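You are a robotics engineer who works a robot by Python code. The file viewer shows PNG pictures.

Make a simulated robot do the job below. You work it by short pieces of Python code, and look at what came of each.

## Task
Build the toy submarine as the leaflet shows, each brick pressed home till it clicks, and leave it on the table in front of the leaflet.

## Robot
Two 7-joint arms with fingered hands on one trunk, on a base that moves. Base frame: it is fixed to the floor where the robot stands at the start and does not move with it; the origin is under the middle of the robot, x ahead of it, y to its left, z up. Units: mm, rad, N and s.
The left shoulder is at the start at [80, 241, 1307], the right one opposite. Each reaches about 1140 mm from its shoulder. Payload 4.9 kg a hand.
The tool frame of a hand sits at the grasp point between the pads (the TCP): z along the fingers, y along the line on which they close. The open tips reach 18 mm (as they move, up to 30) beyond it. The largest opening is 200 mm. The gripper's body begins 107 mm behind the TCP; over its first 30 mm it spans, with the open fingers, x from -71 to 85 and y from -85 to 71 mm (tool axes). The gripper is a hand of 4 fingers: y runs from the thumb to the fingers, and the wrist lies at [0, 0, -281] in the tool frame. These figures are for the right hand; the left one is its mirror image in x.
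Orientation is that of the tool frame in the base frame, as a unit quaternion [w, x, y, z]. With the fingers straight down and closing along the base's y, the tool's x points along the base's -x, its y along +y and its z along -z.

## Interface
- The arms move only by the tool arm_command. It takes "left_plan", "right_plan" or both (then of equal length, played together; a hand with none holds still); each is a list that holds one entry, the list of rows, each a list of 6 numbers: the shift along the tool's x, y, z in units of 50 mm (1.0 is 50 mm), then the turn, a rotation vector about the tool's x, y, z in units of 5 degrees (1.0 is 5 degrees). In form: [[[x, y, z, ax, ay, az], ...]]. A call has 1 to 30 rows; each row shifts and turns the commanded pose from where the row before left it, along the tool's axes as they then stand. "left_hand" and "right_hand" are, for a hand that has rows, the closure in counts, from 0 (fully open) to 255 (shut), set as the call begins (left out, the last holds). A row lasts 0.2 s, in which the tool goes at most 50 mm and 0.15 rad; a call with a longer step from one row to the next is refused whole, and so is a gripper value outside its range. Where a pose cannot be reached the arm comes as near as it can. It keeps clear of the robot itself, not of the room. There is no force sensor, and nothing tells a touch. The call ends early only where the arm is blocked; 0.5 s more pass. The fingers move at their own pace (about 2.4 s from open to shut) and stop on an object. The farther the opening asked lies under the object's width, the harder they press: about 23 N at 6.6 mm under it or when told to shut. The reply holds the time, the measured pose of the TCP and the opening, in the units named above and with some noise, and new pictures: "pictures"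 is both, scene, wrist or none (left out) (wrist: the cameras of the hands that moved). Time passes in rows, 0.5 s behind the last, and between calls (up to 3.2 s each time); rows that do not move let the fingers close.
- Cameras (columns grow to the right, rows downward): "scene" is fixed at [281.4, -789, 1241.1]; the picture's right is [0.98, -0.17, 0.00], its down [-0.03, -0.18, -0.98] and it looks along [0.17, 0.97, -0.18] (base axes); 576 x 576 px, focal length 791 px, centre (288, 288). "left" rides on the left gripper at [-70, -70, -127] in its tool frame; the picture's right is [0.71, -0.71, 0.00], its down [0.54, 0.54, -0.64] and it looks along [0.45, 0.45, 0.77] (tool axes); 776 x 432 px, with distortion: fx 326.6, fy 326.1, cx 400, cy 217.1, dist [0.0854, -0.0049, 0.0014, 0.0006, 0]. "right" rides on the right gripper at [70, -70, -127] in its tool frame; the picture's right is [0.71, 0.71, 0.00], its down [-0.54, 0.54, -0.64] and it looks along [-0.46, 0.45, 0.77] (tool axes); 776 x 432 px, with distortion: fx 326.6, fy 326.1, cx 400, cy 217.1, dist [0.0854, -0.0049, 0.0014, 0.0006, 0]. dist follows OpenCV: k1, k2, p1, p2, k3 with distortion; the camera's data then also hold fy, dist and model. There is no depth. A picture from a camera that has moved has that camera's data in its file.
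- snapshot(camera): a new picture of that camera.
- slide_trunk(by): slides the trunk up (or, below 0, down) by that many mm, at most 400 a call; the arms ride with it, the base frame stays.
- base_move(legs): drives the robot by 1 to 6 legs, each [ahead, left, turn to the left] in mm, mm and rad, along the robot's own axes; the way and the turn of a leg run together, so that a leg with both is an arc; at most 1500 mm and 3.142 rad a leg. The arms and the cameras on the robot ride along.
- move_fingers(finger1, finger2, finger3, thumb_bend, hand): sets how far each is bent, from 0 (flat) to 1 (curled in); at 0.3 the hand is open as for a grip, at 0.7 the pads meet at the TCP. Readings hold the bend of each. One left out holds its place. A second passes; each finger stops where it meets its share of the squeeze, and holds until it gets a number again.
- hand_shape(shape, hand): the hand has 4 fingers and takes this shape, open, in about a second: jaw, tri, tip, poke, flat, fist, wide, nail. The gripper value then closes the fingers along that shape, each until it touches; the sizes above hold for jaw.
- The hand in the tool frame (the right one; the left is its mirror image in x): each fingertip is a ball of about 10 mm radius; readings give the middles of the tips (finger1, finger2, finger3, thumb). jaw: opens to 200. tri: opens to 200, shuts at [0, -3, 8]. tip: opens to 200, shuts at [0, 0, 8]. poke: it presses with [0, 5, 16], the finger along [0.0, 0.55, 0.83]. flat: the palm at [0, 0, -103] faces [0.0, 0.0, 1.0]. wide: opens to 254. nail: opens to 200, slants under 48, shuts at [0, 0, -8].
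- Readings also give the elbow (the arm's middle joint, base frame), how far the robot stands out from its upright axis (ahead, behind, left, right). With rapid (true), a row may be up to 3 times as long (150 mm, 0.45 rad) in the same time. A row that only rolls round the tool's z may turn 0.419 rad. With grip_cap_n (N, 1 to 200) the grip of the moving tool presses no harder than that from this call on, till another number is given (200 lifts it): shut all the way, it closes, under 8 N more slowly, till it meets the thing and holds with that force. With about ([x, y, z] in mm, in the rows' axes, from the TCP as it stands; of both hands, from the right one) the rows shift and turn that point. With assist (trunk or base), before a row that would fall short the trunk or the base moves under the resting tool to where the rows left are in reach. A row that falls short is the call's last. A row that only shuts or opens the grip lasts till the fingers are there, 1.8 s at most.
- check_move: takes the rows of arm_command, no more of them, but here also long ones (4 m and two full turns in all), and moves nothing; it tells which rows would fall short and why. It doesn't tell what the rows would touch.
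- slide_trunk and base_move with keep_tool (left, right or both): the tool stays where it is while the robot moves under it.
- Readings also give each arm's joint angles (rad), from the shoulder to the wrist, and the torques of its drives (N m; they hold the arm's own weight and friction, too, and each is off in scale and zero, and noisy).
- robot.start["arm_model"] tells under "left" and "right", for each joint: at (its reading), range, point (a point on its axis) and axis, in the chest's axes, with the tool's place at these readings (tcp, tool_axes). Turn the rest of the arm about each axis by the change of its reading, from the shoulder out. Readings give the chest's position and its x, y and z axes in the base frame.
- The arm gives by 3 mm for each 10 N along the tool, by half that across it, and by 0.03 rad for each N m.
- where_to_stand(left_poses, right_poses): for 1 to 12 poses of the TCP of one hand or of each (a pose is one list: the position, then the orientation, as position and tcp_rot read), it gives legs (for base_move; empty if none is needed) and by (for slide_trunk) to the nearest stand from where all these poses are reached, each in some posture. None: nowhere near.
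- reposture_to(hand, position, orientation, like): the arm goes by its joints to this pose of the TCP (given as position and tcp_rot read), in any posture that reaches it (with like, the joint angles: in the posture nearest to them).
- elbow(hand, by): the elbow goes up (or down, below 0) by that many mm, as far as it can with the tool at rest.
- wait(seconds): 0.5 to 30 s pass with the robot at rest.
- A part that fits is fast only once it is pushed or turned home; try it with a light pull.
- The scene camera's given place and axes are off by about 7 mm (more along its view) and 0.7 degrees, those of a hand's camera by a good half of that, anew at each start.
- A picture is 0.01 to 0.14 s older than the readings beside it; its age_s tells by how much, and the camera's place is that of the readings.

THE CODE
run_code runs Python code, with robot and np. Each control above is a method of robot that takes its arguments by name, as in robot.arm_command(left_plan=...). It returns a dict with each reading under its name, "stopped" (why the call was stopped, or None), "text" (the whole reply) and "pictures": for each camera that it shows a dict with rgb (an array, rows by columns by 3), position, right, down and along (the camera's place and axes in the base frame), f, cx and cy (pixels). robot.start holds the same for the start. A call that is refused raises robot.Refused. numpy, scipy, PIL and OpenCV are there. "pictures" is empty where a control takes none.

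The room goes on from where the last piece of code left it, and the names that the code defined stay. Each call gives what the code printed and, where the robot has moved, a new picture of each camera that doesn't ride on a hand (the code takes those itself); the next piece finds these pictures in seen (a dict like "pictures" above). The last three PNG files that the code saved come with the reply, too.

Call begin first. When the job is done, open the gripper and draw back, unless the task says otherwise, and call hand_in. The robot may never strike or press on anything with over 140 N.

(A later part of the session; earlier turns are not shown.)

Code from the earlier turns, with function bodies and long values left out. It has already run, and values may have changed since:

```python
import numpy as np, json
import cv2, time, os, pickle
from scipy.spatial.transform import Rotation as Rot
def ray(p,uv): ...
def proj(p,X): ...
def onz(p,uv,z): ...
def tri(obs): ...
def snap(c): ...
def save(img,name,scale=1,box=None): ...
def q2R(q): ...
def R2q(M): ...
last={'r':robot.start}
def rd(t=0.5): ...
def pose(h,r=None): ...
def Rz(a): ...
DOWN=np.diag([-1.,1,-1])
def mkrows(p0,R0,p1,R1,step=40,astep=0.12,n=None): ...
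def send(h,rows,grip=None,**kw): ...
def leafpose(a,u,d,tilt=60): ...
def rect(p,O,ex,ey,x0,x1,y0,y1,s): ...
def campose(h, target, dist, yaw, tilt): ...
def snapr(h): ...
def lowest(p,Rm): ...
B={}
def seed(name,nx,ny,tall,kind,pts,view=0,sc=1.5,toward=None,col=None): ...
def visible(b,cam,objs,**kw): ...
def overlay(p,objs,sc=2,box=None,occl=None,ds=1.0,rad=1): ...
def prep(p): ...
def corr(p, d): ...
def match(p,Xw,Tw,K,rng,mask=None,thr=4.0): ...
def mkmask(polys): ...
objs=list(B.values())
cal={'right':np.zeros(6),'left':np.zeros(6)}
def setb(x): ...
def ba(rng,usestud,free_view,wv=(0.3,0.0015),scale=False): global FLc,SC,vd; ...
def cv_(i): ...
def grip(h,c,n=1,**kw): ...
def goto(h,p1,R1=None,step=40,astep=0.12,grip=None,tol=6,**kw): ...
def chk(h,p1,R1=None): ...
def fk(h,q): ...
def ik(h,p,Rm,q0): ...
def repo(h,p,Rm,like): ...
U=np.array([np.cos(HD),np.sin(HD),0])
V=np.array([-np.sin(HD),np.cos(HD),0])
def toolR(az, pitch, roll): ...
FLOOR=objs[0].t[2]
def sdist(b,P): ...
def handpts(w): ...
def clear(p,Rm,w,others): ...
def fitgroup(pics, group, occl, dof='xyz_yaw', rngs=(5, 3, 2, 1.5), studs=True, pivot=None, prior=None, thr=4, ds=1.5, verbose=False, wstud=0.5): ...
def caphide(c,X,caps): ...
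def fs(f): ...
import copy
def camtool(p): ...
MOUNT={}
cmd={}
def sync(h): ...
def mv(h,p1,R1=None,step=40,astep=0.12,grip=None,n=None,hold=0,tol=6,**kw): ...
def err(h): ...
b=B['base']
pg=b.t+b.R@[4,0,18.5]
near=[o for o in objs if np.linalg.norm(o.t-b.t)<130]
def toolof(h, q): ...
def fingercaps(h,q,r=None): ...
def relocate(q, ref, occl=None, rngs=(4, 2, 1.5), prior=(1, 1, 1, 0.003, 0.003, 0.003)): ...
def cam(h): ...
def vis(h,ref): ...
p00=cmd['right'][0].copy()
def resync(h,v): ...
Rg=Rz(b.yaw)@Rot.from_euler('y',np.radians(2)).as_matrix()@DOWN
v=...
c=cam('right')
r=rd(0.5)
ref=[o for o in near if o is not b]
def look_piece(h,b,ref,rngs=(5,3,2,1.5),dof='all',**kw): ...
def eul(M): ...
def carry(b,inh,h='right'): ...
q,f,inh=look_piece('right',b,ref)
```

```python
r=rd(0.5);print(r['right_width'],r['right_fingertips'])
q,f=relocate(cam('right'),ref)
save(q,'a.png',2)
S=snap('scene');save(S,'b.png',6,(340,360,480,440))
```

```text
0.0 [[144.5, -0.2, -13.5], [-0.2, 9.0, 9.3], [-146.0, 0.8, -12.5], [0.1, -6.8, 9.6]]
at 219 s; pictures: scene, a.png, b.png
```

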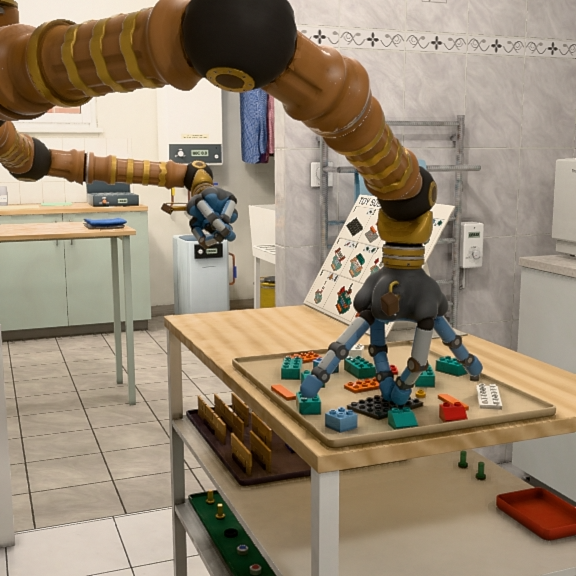

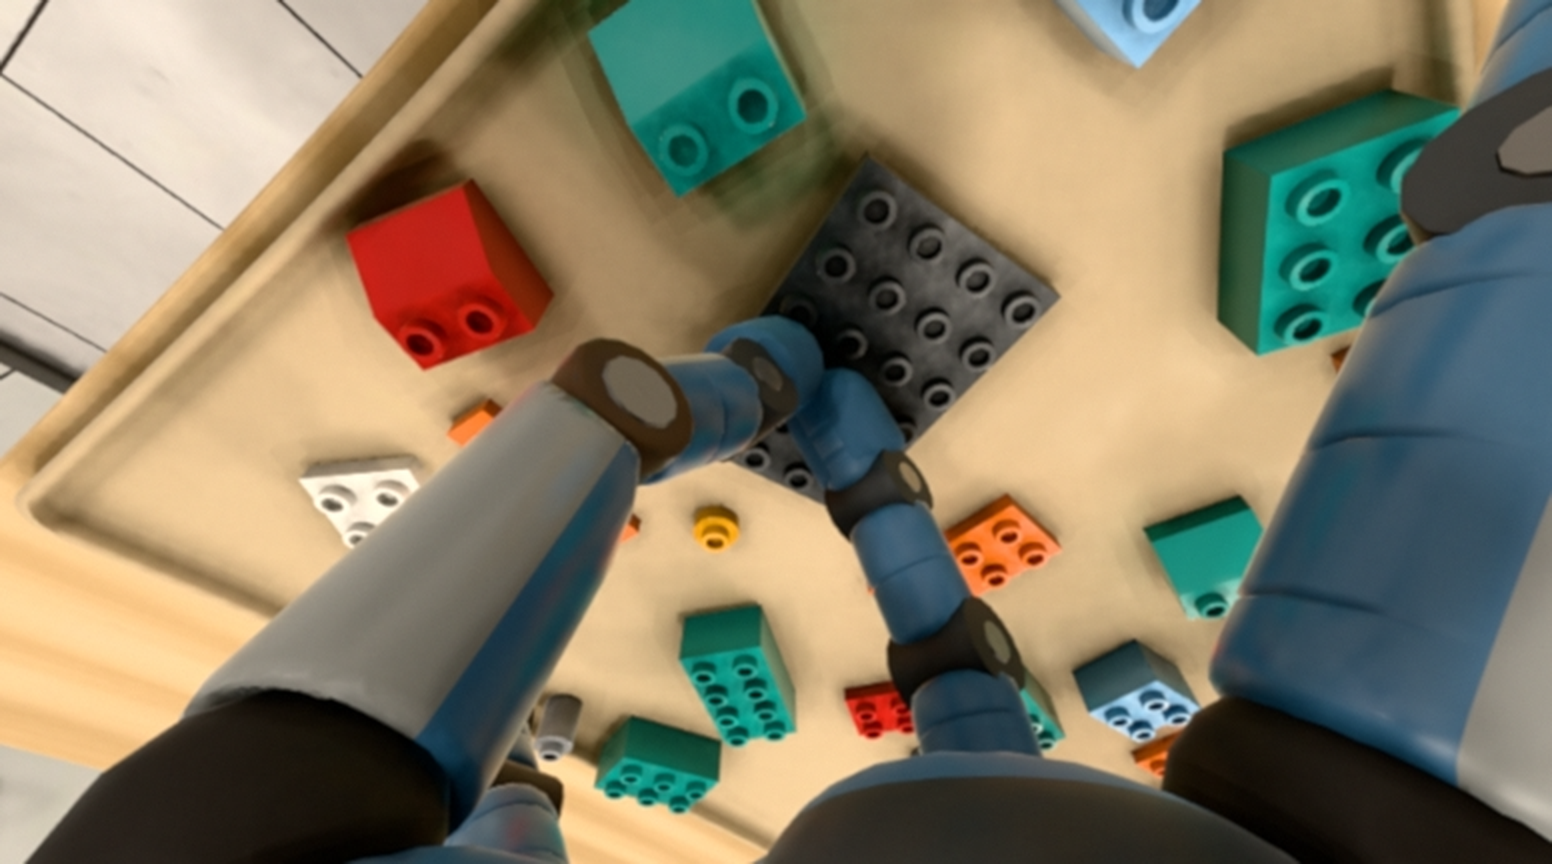

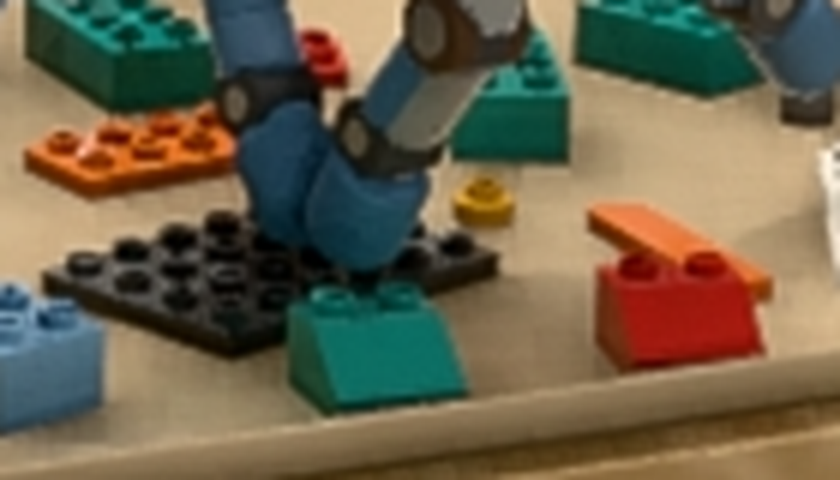

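```python
mv('right',pg+[0,0,60],Rz(b.yaw)@DOWN,grip=150,grip_cap_n=200)
q,f=relocate(cam('right'),ref)
def search(q,b,occl,dxy=10,dyaw=15,z=None):
    # coarse search of a lying part by edge strength
    im=prep(q);gx=np.stack([cv2.Sobel(gaussian_filter(c,1.0),cv2.CV_32F,1,0) for c in im]);gy=np.stack([cv2.Sobel(gaussian_filter(c,1.0),cv2.CV_32F,0,1) for c in im])
    X,T,K=b.samples(q['position'],ds=2.0,studs=False);best=(-1,)
    for a in np.radians(np.arange(-dyaw,dyaw+.1,2.0)):
        M=Rz(a)@b.R;X0=X@M.T+b.t;T0=T@M.T
        tv=proj(q,X0+T0)-proj(q,X0);tv/=np.linalg.norm(tv,axis=1,keepdims=True)
        for dx in np.arange(-dxy,dxy+.1,1.0):
            for dy in np.arange(-dxy,dxy+.1,1.0):
                uv=np.clip(proj(q,X0+[dx,dy,0]).astype(int),0,[775,431])
                s=np.minimum(np.linalg.norm(-gx[:,uv[:,1],uv[:,0]]*tv[:,1]+gy[:,uv[:,1],uv[:,0]]*tv[:,0],axis=0),150).mean()
                if s>best[0]: best=(s,a,dx,dy)
    b.R=Rz(best[1])@b.R;b.t=b.t+[best[2],best[3],0];return best
b.t=np.array([616,268,FLOOR]);b.R=Rz(np.radians(30))
print(search(q,b,ref));print(fs(fitgroup([q],[b],objs,'xy_yaw')),b.t,np.degrees(b.yaw))
save(overlay(q,near),'a.png')
TO=np.array([483,123,0.])
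ims=[rect(cv_(i),TO+[0,0,FLOOR+8],-V,U,-470,-10,-10,420,1.6) for i in(0,3,6,7,12,14)]
save(np.vstack([np.hstack(ims[:3]),np.hstack(ims[3:])]),'b.png')
```

```text
(np.float64(105.43335805835602), np.float64(-0.017453292519943295), np.float64(-5.0), np.float64(2.0))
d [1.13 1.66 0.  ] rot [0.   0.   1.42] n 708 med 0.32 sd [0.05 0.05 0.   0.   0.   0.09] [612.13 271.66 866.47] 30.41610617266157
at 220 s; pictures: scene, a.png
```

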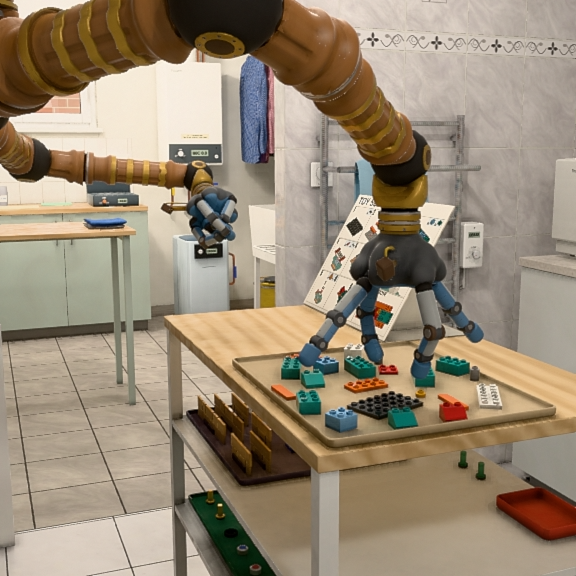

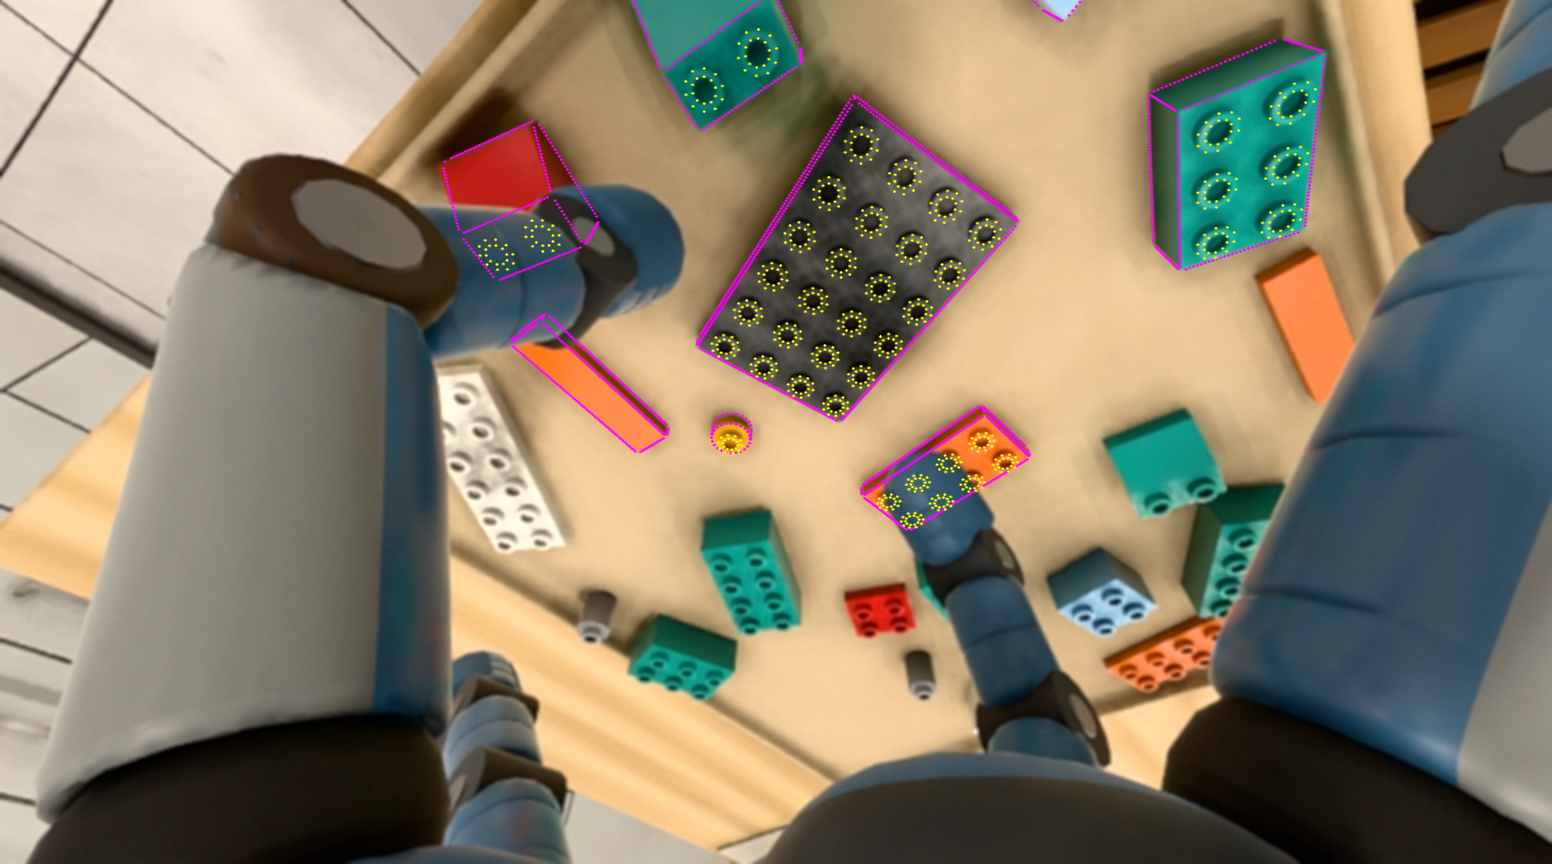

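View /workdir/runs/start0/b.png

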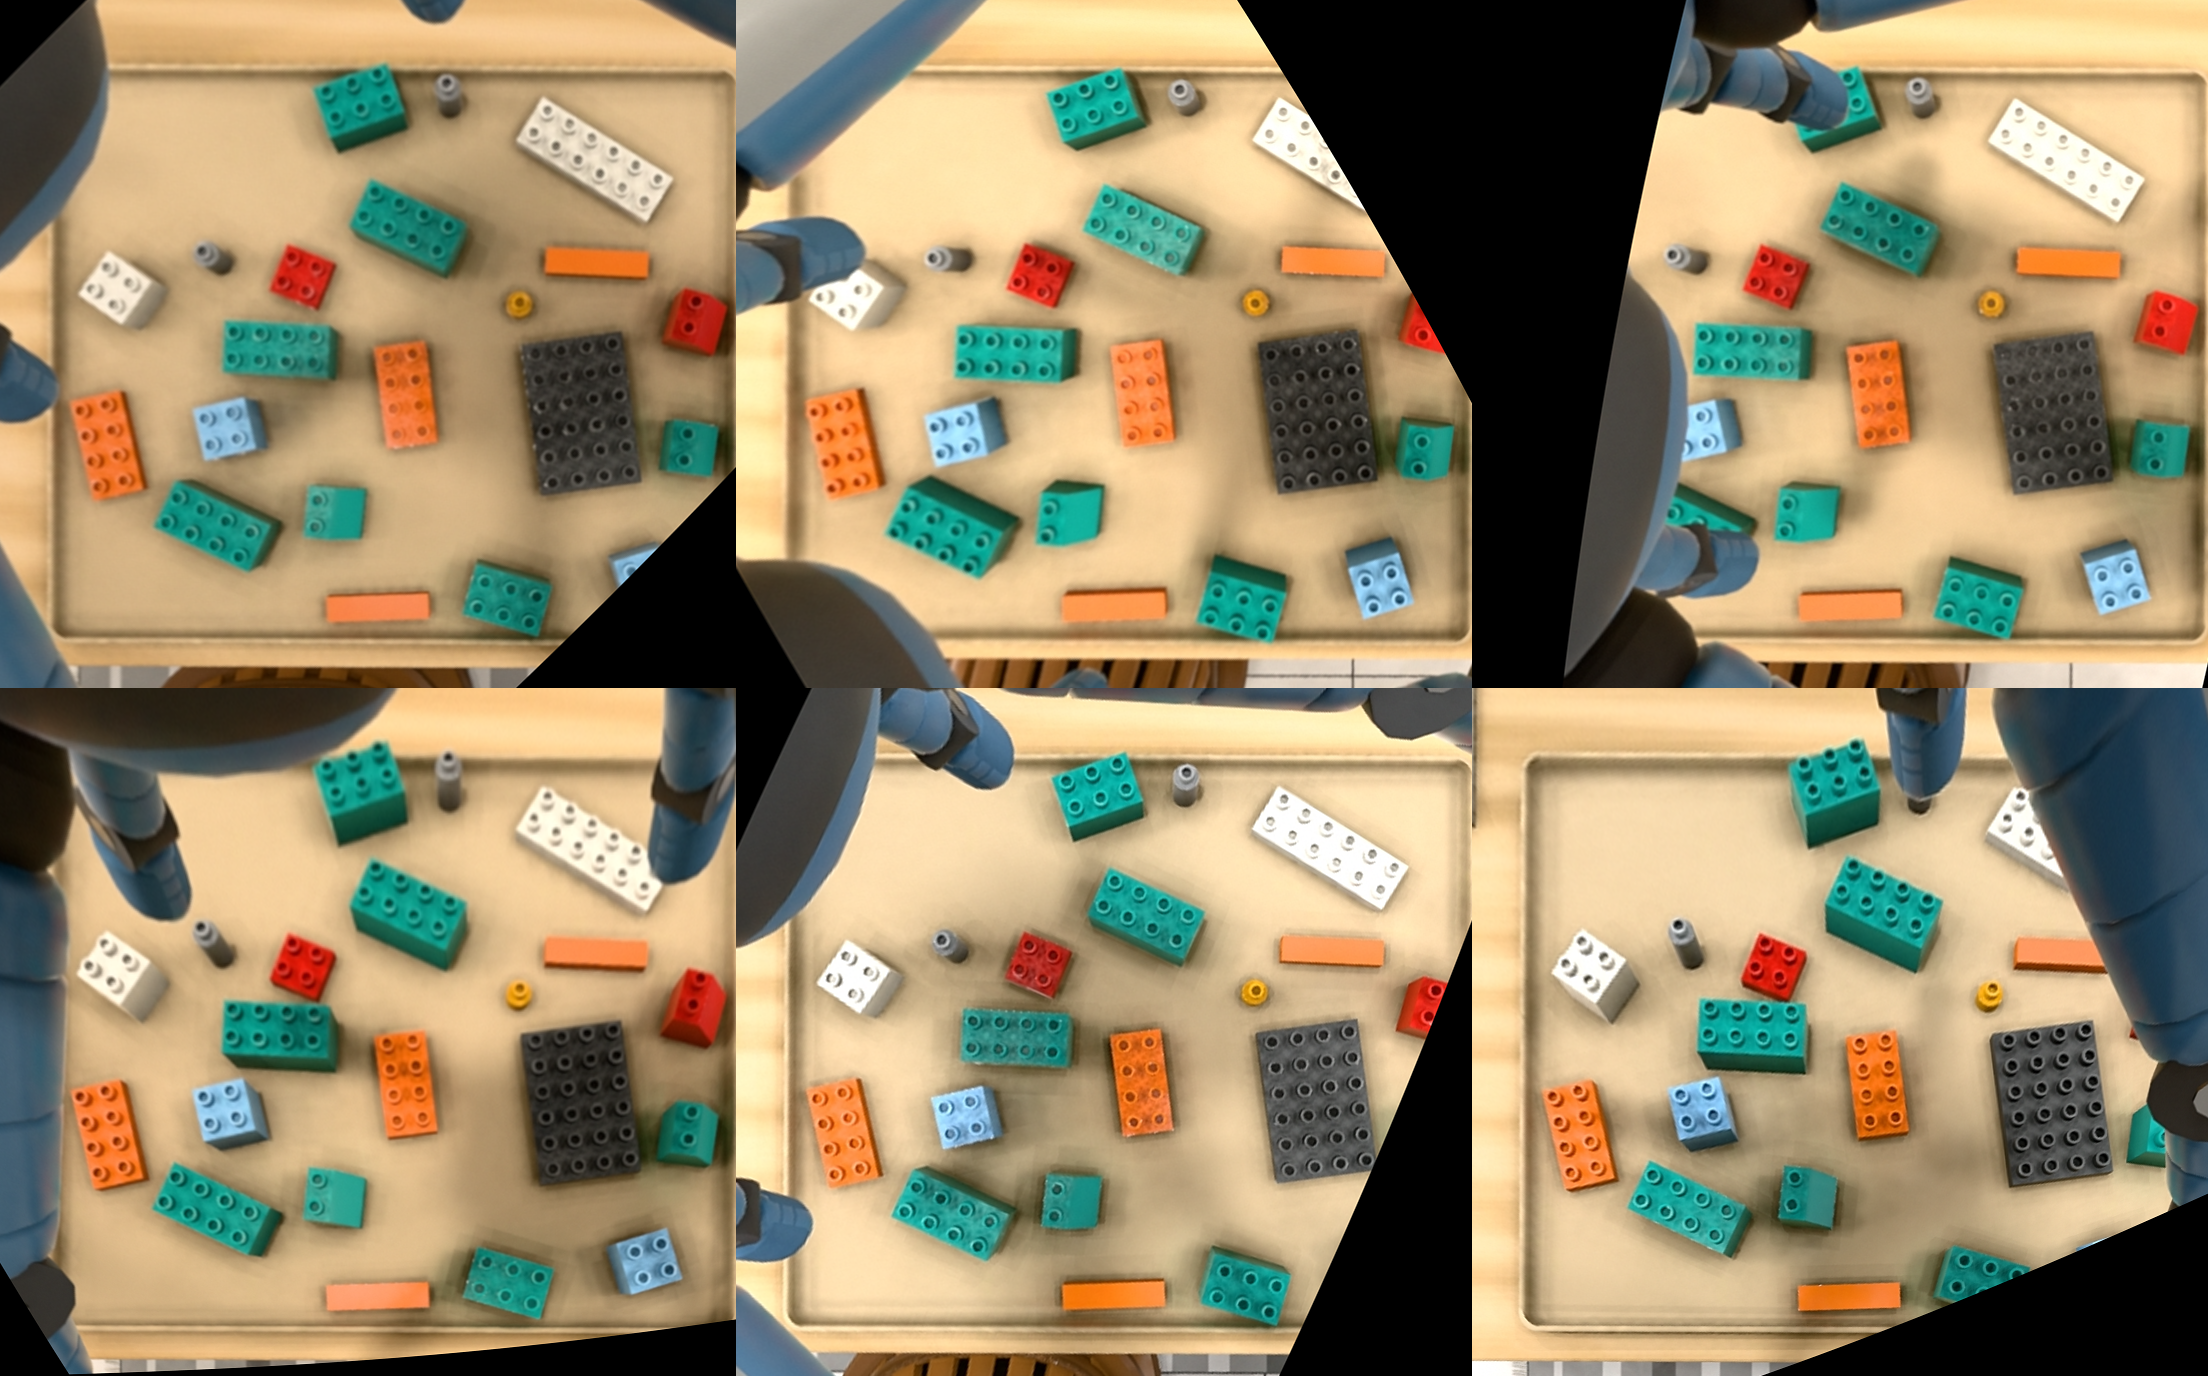

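```python
for sh in(-5,0,5):
    p=b.t+b.R@[sh,0,18.0];print(sh,clear(p,Rz(b.yaw)@DOWN,76,[o for o in objs if o is not b]))
Rg=Rz(b.yaw)@DOWN;pg=b.t+b.R@[0,0,17.5]
near=[o for o in objs if np.linalg.norm(o.t-b.t)<140];ref=[o for o in near if o is not b]
mv('right',pg+[0,0,25],Rg,grip=158);v=vis('right',near);print(v);resync('right',v*[1,1,0,1,1,1])
mv('right',pg+[0,0,4],Rg);mv('right',pg+[0,0,-2.5],step=2)
ims=[]
def crop(q,X,w=130,h=90,sc=3):
    u=proj(q,X)[0].astype(int);x0=int(np.clip(u[0]-w,0,776-2*w));y0=int(np.clip(u[1]-h,0,432-2*h));return (x0,y0,x0+2*w,y0+2*h)
for c in(158,170,176,180):
    r=grip('right',c,2);q,f,inh=look_piece('right',b,ref,rngs=(3,2,1.5));tp,tR=toolof('right',q)
    print(c,r['right_width'],r['right_fingertips'][1::2],'tcp z',round(tp[2]-FLOOR,2),'plate',b.t-[0,0,FLOOR],eul(b.R),round(f['med'],2))
    ims.append(overlay(q,[],3,(270,70,530,290)))
save(np.vstack([np.hstack(ims[:2]),np.hstack(ims[2:])]),'a.png')
```

```text
-5 [(3.9, 'slA'), (4.4, 'blA')]
0 [(8.5, 'slA'), (-0.6, 'blA')]
5 [(10.6, 'orA'), (-5.6, 'blA')]
[-0.37 -0.21 -0.05  0.13 -0.08  0.28]
158 76.2 [[-0.2, 48.2, 7.5], [0.1, -47.9, 7.7]] tcp z 17.52 plate [612.11 271.12   0.8 ] [-0.55  0.45 30.55] 0.29
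170 58.9 [[1.4, 21.7, -1.5], [-0.2, -26.8, 2.0]] tcp z 17.18 plate [612.97 270.04   0.63] [-0.68  0.3  29.87] 0.33
176 63.8 [[-0.8, 40.6, 8.5], [0.1, -40.8, 8.8]] tcp z 17.28 plate [612.67 270.13   0.86] [-0.62  0.45 29.99] 0.3
180 57.7 [[1.1, 34.3, 6.1], [0.1, -35.8, 7.4]] tcp z 17.95 plate [614.12 271.56  -2.37] [-0.82 -1.03 29.46] 0.51
at 227 s; pictures: scene, a.png
```

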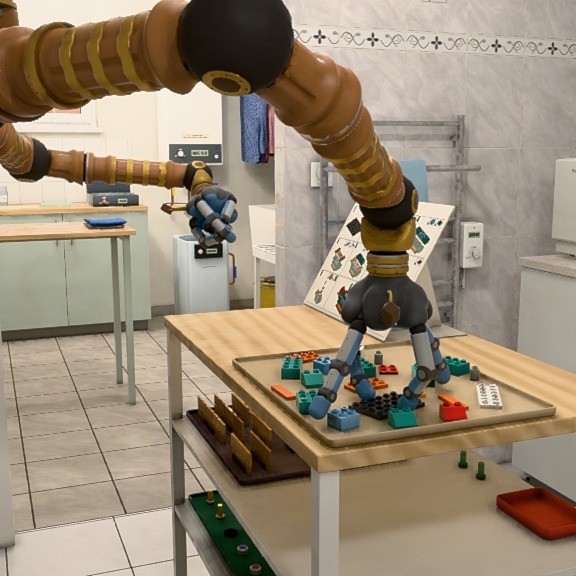

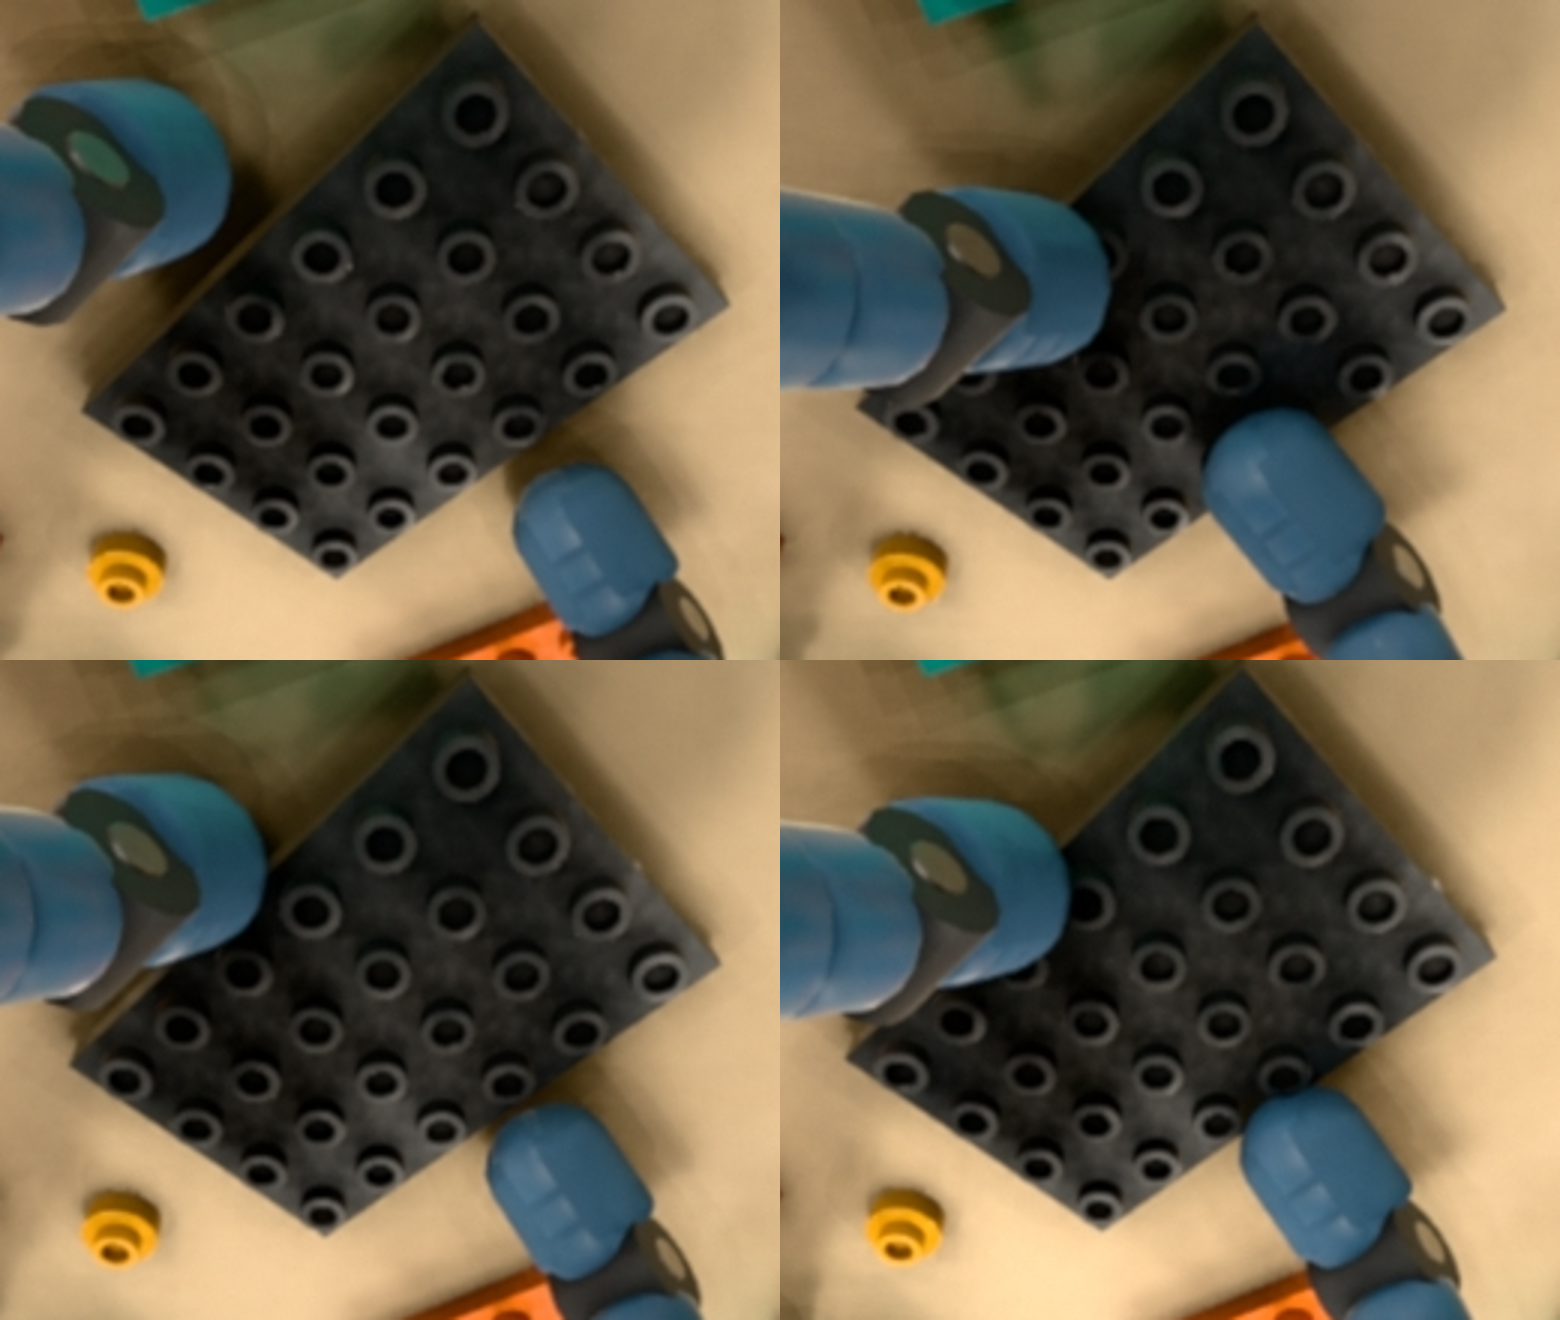

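```python
print(last['r']['right_fingertips'],last['r']['right_bend'],last['r']['right_width'])
for i in range(3):
    r=rd();print(r['right_fingertips'],r['right_bend'],r['right_width'],r['right_position'])
q,f=relocate(cam('right'),ref);save(overlay(q,near),'a.png')
S=snap('scene');save(S,'b.png',5,(280,330,500,450))
```

```text
[[132.3, -0.7, -1.5], [1.1, 34.3, 6.1], [-128.2, -0.4, 0.5], [0.1, -35.8, 7.4]] [0.13, 0.61, 0.18, 0.58] 57.7
[[139.4, -0.4, -7.5], [-0.3, 39.2, 7.6], [-139.5, -0.4, -6.8], [-0.4, -39.0, 7.5]] [0.0, 0.59, 0.07, 0.58] 58.9 [612.4, 271.4, 884.4]
[[142.3, 0.2, -9.7], [-0.3, 39.2, 7.6], [-140.8, 0.7, -9.3], [-0.4, -39.0, 7.5]] [0.0, 0.59, 0.0, 0.58] 59.2 [612.3, 271.4, 884.4]
[[136.9, 0.2, -5.9], [-0.3, 39.2, 7.6], [-140.0, 0.1, -8.4], [-0.4, -39.0, 7.5]] [0.05, 0.59, 0.0, 0.58] 59.2 [612.4, 271.4, 884.5]
at 228 s; pictures: scene, a.png, b.png
```

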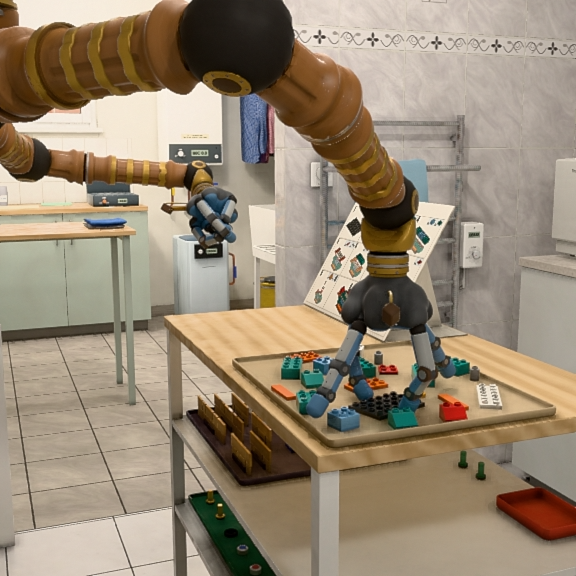

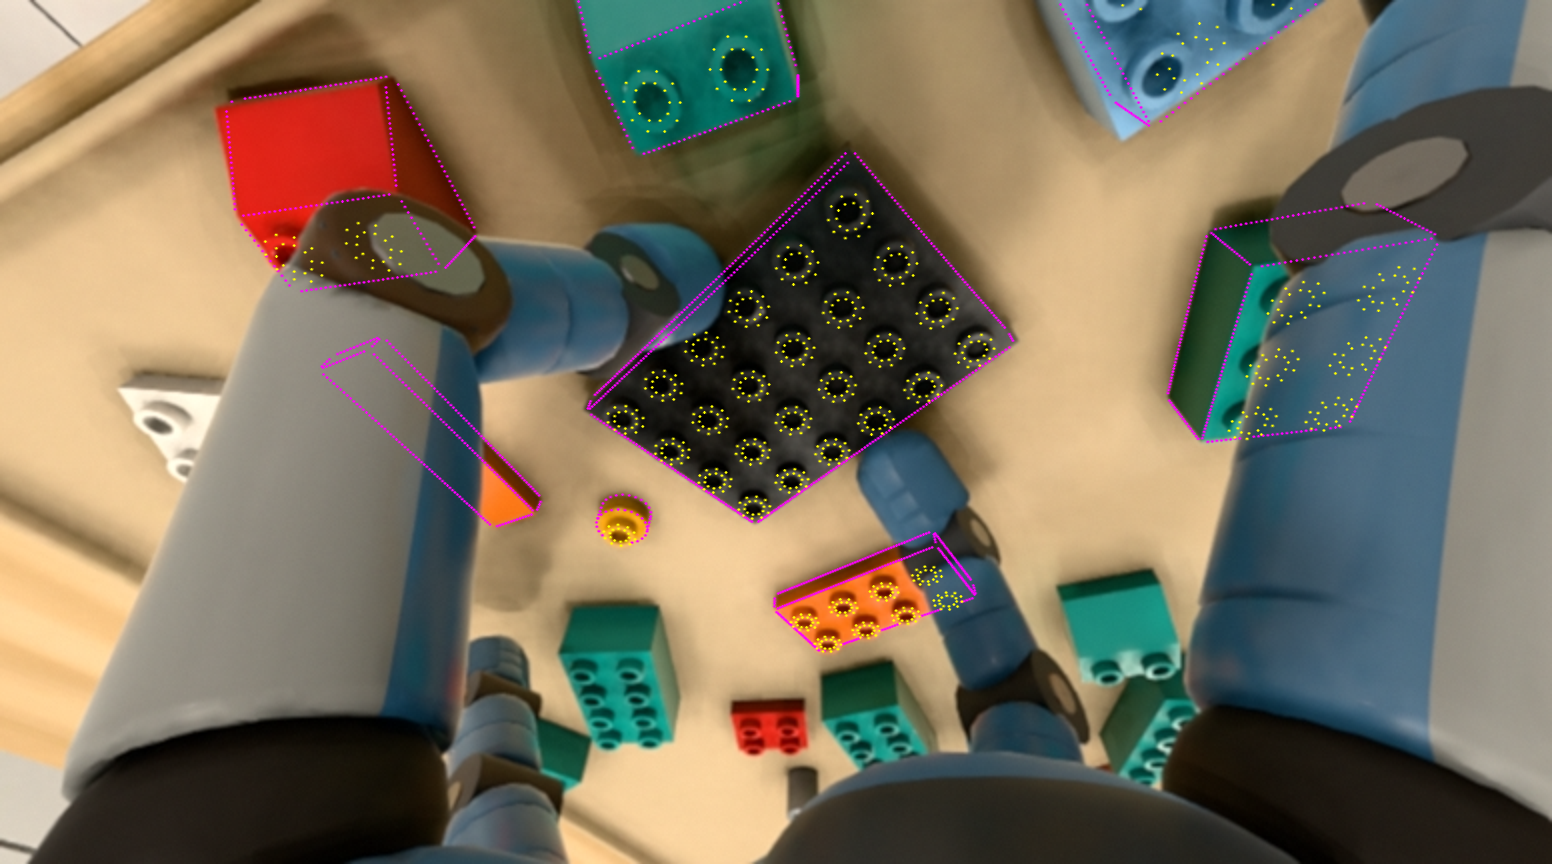

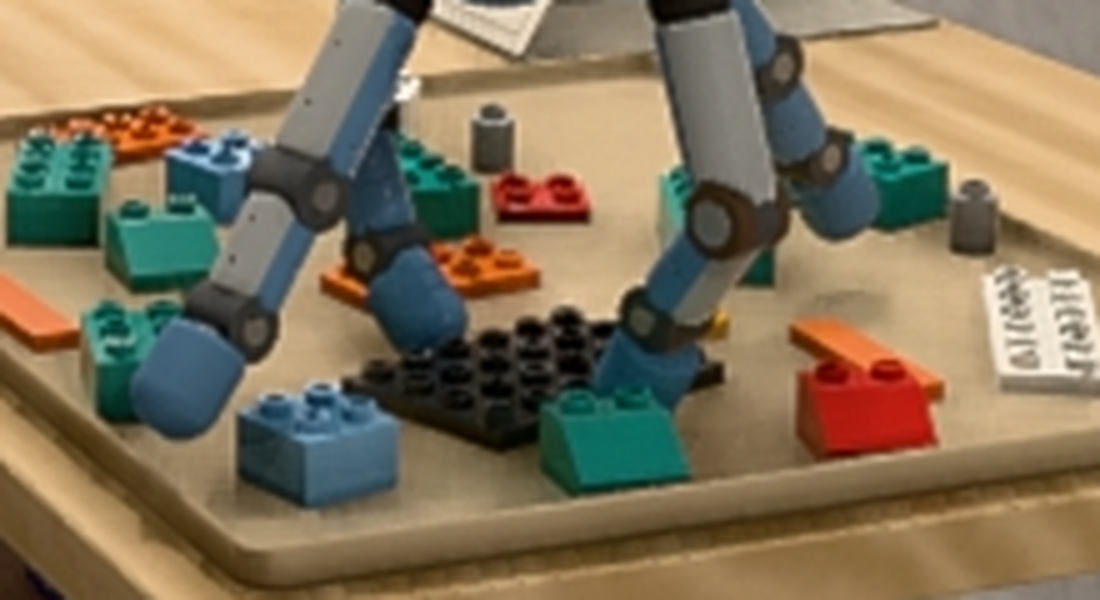

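```python
ref=[o for o in ref if o.name not in('blA',)]
b.t[2]=FLOOR;b.R=Rz(b.yaw)
q,f,inh=look_piece('right',b,ref,dof='xy_yaw');print(fs(f))
for dz in(0,2,5):
    mv('right',pg+[0,0,dz],step=1.5);r=last['r']
    b0=copy.deepcopy(b);best=None
    for zz in(0,max(dz-0.5,0)):
        bb=copy.deepcopy(b0);bb.t[2]=FLOOR+zz
        q,f,inh=look_piece('right',bb,ref,rngs=(3,2,1.5))
        if best is None or f['med']<best[0]: best=(f['med'],bb)
    bb=best[1];tp,tR=toolof('right',q)
    print(dz,r['right_width'],r['right_fingertips'],'tcp z',round(tp[2]-FLOOR,2),'plate',bb.t-[0,0,FLOOR],eul(bb.R),round(best[0],2))
save(overlay(q,[bb]),'a.png')
```

```text
d [-0.29 -2.2   0.  ] rot [0.   0.   0.61] n 660 med 0.38 sd [0.04 0.05 0.   0.   0.   0.07]
0 58.4 [[141.2, 0.4, -8.8], [-0.3, 39.2, 7.6], [-143.0, 0.4, -10.2], [-0.3, -38.0, 8.0]] tcp z 18.46 plate [613.73 268.96   0.87] [-0.64  0.4  30.19] 0.3
2 60.0 [[146.0, 0.4, -12.6], [-0.9, 38.8, 7.8], [-144.7, -0.6, -12.2], [0.7, -38.9, 8.1]] tcp z 19.01 plate [613.54 269.49   0.69] [-0.57  0.39 30.19] 0.31
5 60.0 [[146.0, 0.4, -12.6], [-0.9, 38.8, 7.8], [-143.6, 0.6, -11.0], [0.7, -38.9, 8.1]] tcp z 21.85 plate [613.53 269.52   0.68] [-0.62  0.31 30.18] 0.33
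at 231 s; pictures: scene, a.png
```

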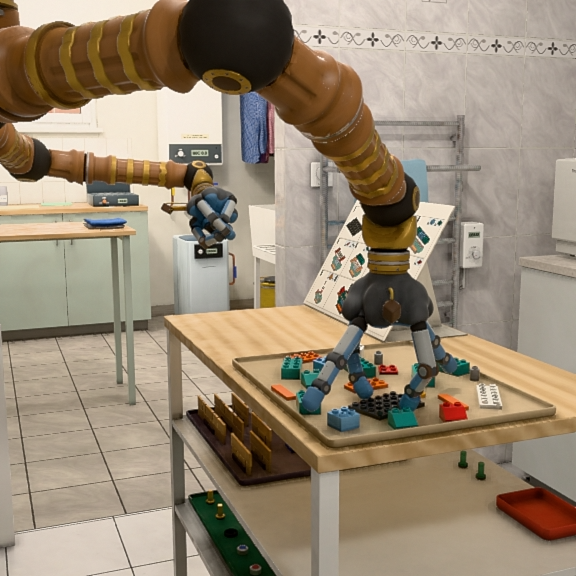

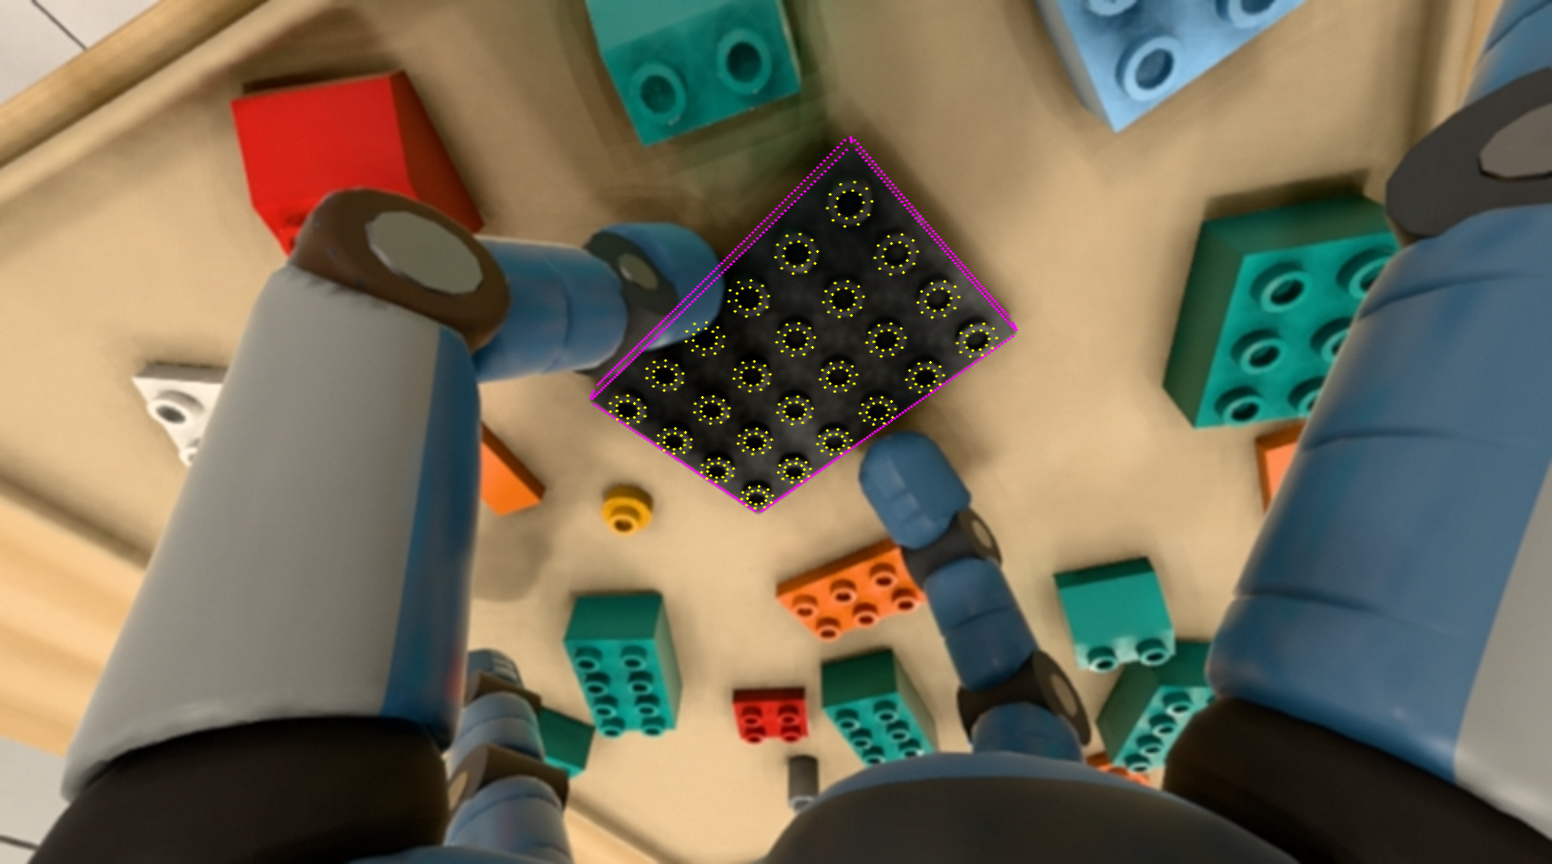

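```python
mv('right',pg+[0,0,70],step=20)
ref=[o for o in objs if o.name not in('blA','base','slR')]
q,f=relocate(cam('right'),ref,objs);print(fs(f))
for n in('blA','base','slR'):
    o=B[n];o.t[2]=FLOOR;o.R=Rz(o.yaw);search(q,o,objs,6,8);print(n,fs(fitgroup([q],[o],objs,'xy_yaw')),o.t,np.degrees(o.yaw))
save(overlay(q,objs),'a.png')
def gripopts(o,zc=24.5,w=46):
    for k in((0,) if o.nx!=o.ny else (0,1)):
        Rm=Rz(o.yaw+k*np.pi/2)@DOWN;print(o.name,k,clear(o.t+[0,0,zc],Rm,w,[x for x in objs if x is not o]))
for n in('t4A','t4B','t4C','t3A','t3B','blA','blB','slA','slB','slR','w2'): gripopts(B[n])
```

```text
d [-1.48 -0.31 -0.01] rot [-0.    0.05  0.04] n 2256 med 0.34 sd [0.1  0.06 0.12 0.04 0.03 0.02]
blA d [-1.46 -1.13  0.  ] rot [ 0.    0.   -2.37] n 28 med 0.14 sd [0.35 0.16 0.   0.   0.   1.55] [530.81 203.98 866.47] 114.24073660871406
base d [-1.   -0.03  0.  ] rot [0.   0.   1.94] n 432 med 0.37 sd [0.08 0.07 0.   0.   0.   0.13] [610.83 268.33 866.47] 30.015227198189404
slR d [ 0.17 -0.03  0.  ] rot [ 0.    0.   -1.68] n 155 med 0.27 sd [0.08 0.06 0.   0.   0.   0.36] [689.7  200.67 866.47] -93.90694545040026
t4A 0 [(-5.2, 'blB'), (9.1, 'tiA')]
t4B 0 [(22.1, 'gA'), (9.9, 'base')]
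t4C 0 [(-5.4, 'red'), (5.8, 'base')]
t3A 0 [(8.6, 'base'), (-5.5, 'slB')]
t3B 0 [(-3.0, 't4B'), (28.3, 'w6')]
blA 0 [(7.2, 'base'), (8.1, 't3A')]
blA 1 [(3.0, 't3A'), (5.5, 'base')]
blB 0 [(-5.7, 't4C'), (6.8, 'orA')]
blB 1 [(9.8, 't4C'), (10.8, 'gB')]
slA 0 [(6.0, 'slR'), (12.9, 'base')]
slA 1 [(-1.6, 'base'), (27.8, 'slR')]
slB 0 [(10.2, 'tiA'), (5.5, 'orB')]
slB 1 [(-4.1, 't4A'), (12.0, 't4C')]
slR 0 [(7.6, 'slA'), (4.8, 't4B')]
slR 1 [(11.0, 'tiB'), (-0.7, 'blA')]
w2 0 [(18.3, 't4C'), (25.9, 't3B')]
w2 1 [(13.3, 'gB'), (11.4, 't4C')]
at 233 s; pictures: scene, a.png
```

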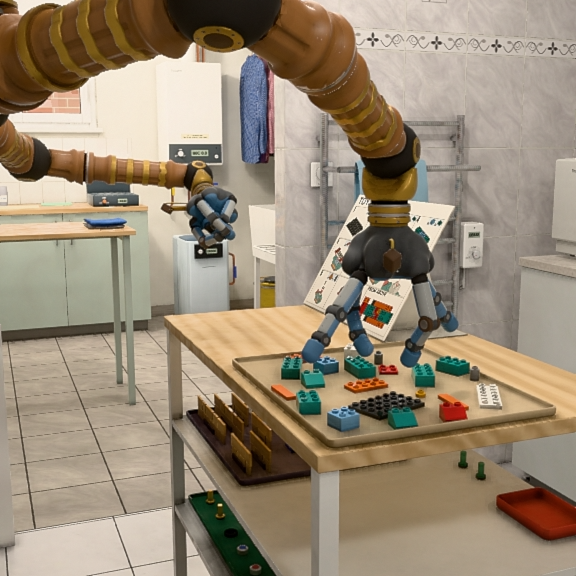

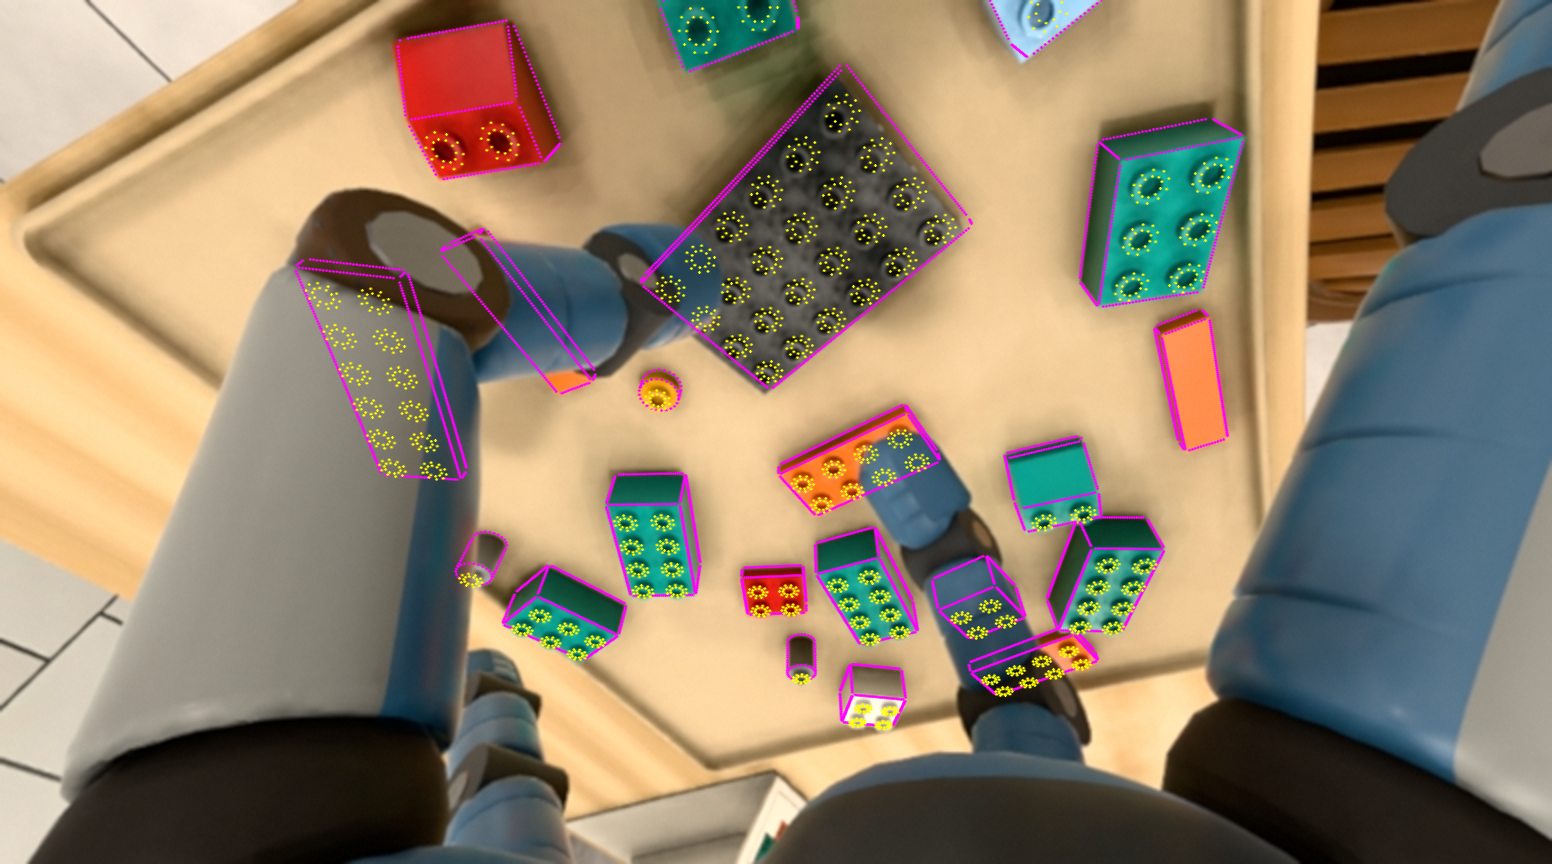

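```python
def score(q,b,occl):
    X,T,K=visible(b,q['position'],occl,ds=1.5);Xw=X@b.R.T+b.t;Tw=T@b.R.T
    k=~caphide(q['position'],Xw,q['caps']) if 'caps' in q else np.ones(len(X),bool)
    if k.sum()<5: return 0
    m,n,ok,g=match(q,Xw[k],Tw[k],K[k],1.0,None,3);d=((proj(q,Xw[k])-m)*n).sum(1)
    return float((ok*np.minimum(g,20)/20*np.exp(-d*d/0.5)).mean())
def multifit(qs,b,occl,dof='xy_yaw',starts=None,rngs=(5,3,2,1.5),**kw):
    starts=starts if starts is not None else [(0,0,0),(2,0,0),(-2,0,0),(0,2,0),(0,-2,0)]
    t0,R0=b.t.copy(),b.R.copy();best=None
    for s in starts:
        b.t=t0+s[:3];b.R=R0.copy() if len(s)==3 else Rot.from_rotvec(np.radians(s[3:])).as_matrix()@R0
        try: f=fitgroup(qs,[b],occl,dof,rngs=rngs,**kw)
        except Exception as e: continue
        sc=np.mean([score(q,b,occl) for q in qs])
        if best is None or sc>best[0]: best=(sc,b.t.copy(),b.R.copy(),f)
    b.t,b.R=best[1],best[2];f=best[3];f['d']=b.t-t0;f['rot']=np.degrees(Rot.from_matrix(b.R@R0.T).as_rotvec());f['score']=best[0];return f
def fs(f): return 'd %s rot %s n %d med %.2f sc %.2f sd %s'%(f['d'],f['rot'],f['n'],f['med'],f.get('score',0),f['sd'])
print(fs(multifit([q],B['base'],objs)),B['base'].t)
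def cnt(w): return int(round(255*(1-w/200)))
def nearby(X,r=170,excl=()): return [o for o in objs if np.linalg.norm(o.t[:2]-X[:2])<r and o not in excl]
b=B['t4B'];Rg=Rz(b.yaw)@DOWN;pg=b.t+[0,0,24.5]
print(chk('right',pg+[0,0,50],Rg))
mv('right',pg+[0,0,50],Rg,grip=cnt(48))
ref=nearby(b.t,excl=[b]);v=vis('right',ref+[b]);print(v);resync('right',v)
mv('right',pg+[0,0,15],Rg);mv('right',pg,step=8)
q,f,inh=look_piece('right',b,ref,dof='xy_yaw');print(fs(f),inh[0],eul(inh[1]))
r=grip('right',255,1,grip_cap_n=15);print(r['right_width'],r['right_fingertips'])
for i in range(3):
    r=rd();print(r['right_width'],r['right_fingertips'])
q,f,inh=look_piece('right',b,ref);print(fs(f),inh[0],eul(inh[1]),b.t-[0,0,FLOOR])
save(overlay(q,ref+[b]),'a.png')
```

```text
d [3.04 1.83 0.  ] rot [0.   0.   0.12] n 542 med 0.28 sc 0.51 sd [0.07 0.06 0.   0.   0.   0.11] [613.87 270.16 866.47]
every row is in reach
[-0.82 -0.54 -0.33 -0.22 -0.01 -0.05]
d [ 1.27 -2.89  0.  ] rot [0.  0.  2.4] n 39 med 0.48 sc 0.00 sd [0.39 0.25 0.   0.   0.   0.95] [ 3.24 -2.13 23.42] [179.9    0.23 177.55]
0.2 [[137.2, 0.0, -5.8], [-0.1, 6.8, 8.0], [-139.3, 0.0, -8.3], [0.6, -7.7, 8.0]]
0.2 [[122.5, 0.3, 3.9], [0.1, 6.0, 7.9], [-118.9, 0.4, 5.1], [0.6, -7.7, 8.0]]
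0.2 [[119.5, -0.3, 5.0], [0.1, 6.0, 7.9], [-115.6, -0.3, 6.2], [0.6, -7.7, 8.0]]
0.2 [[115.9, -0.2, 6.0], [0.1, 6.0, 7.9], [-115.6, -0.3, 6.2], [0.6, -7.7, 8.0]]
d [-0.03  2.64  1.73] rot [-11.38   9.88   3.95] n 25 med 0.33 sc 0.00 sd [0.99 2.09 3.01 1.43 1.92 0.92] [ 2.93 -0.48 21.8 ] [-171.78  -12.29  172.5 ] [710.21 385.05   2.06]
at 240 s; pictures: scene, a.png
```

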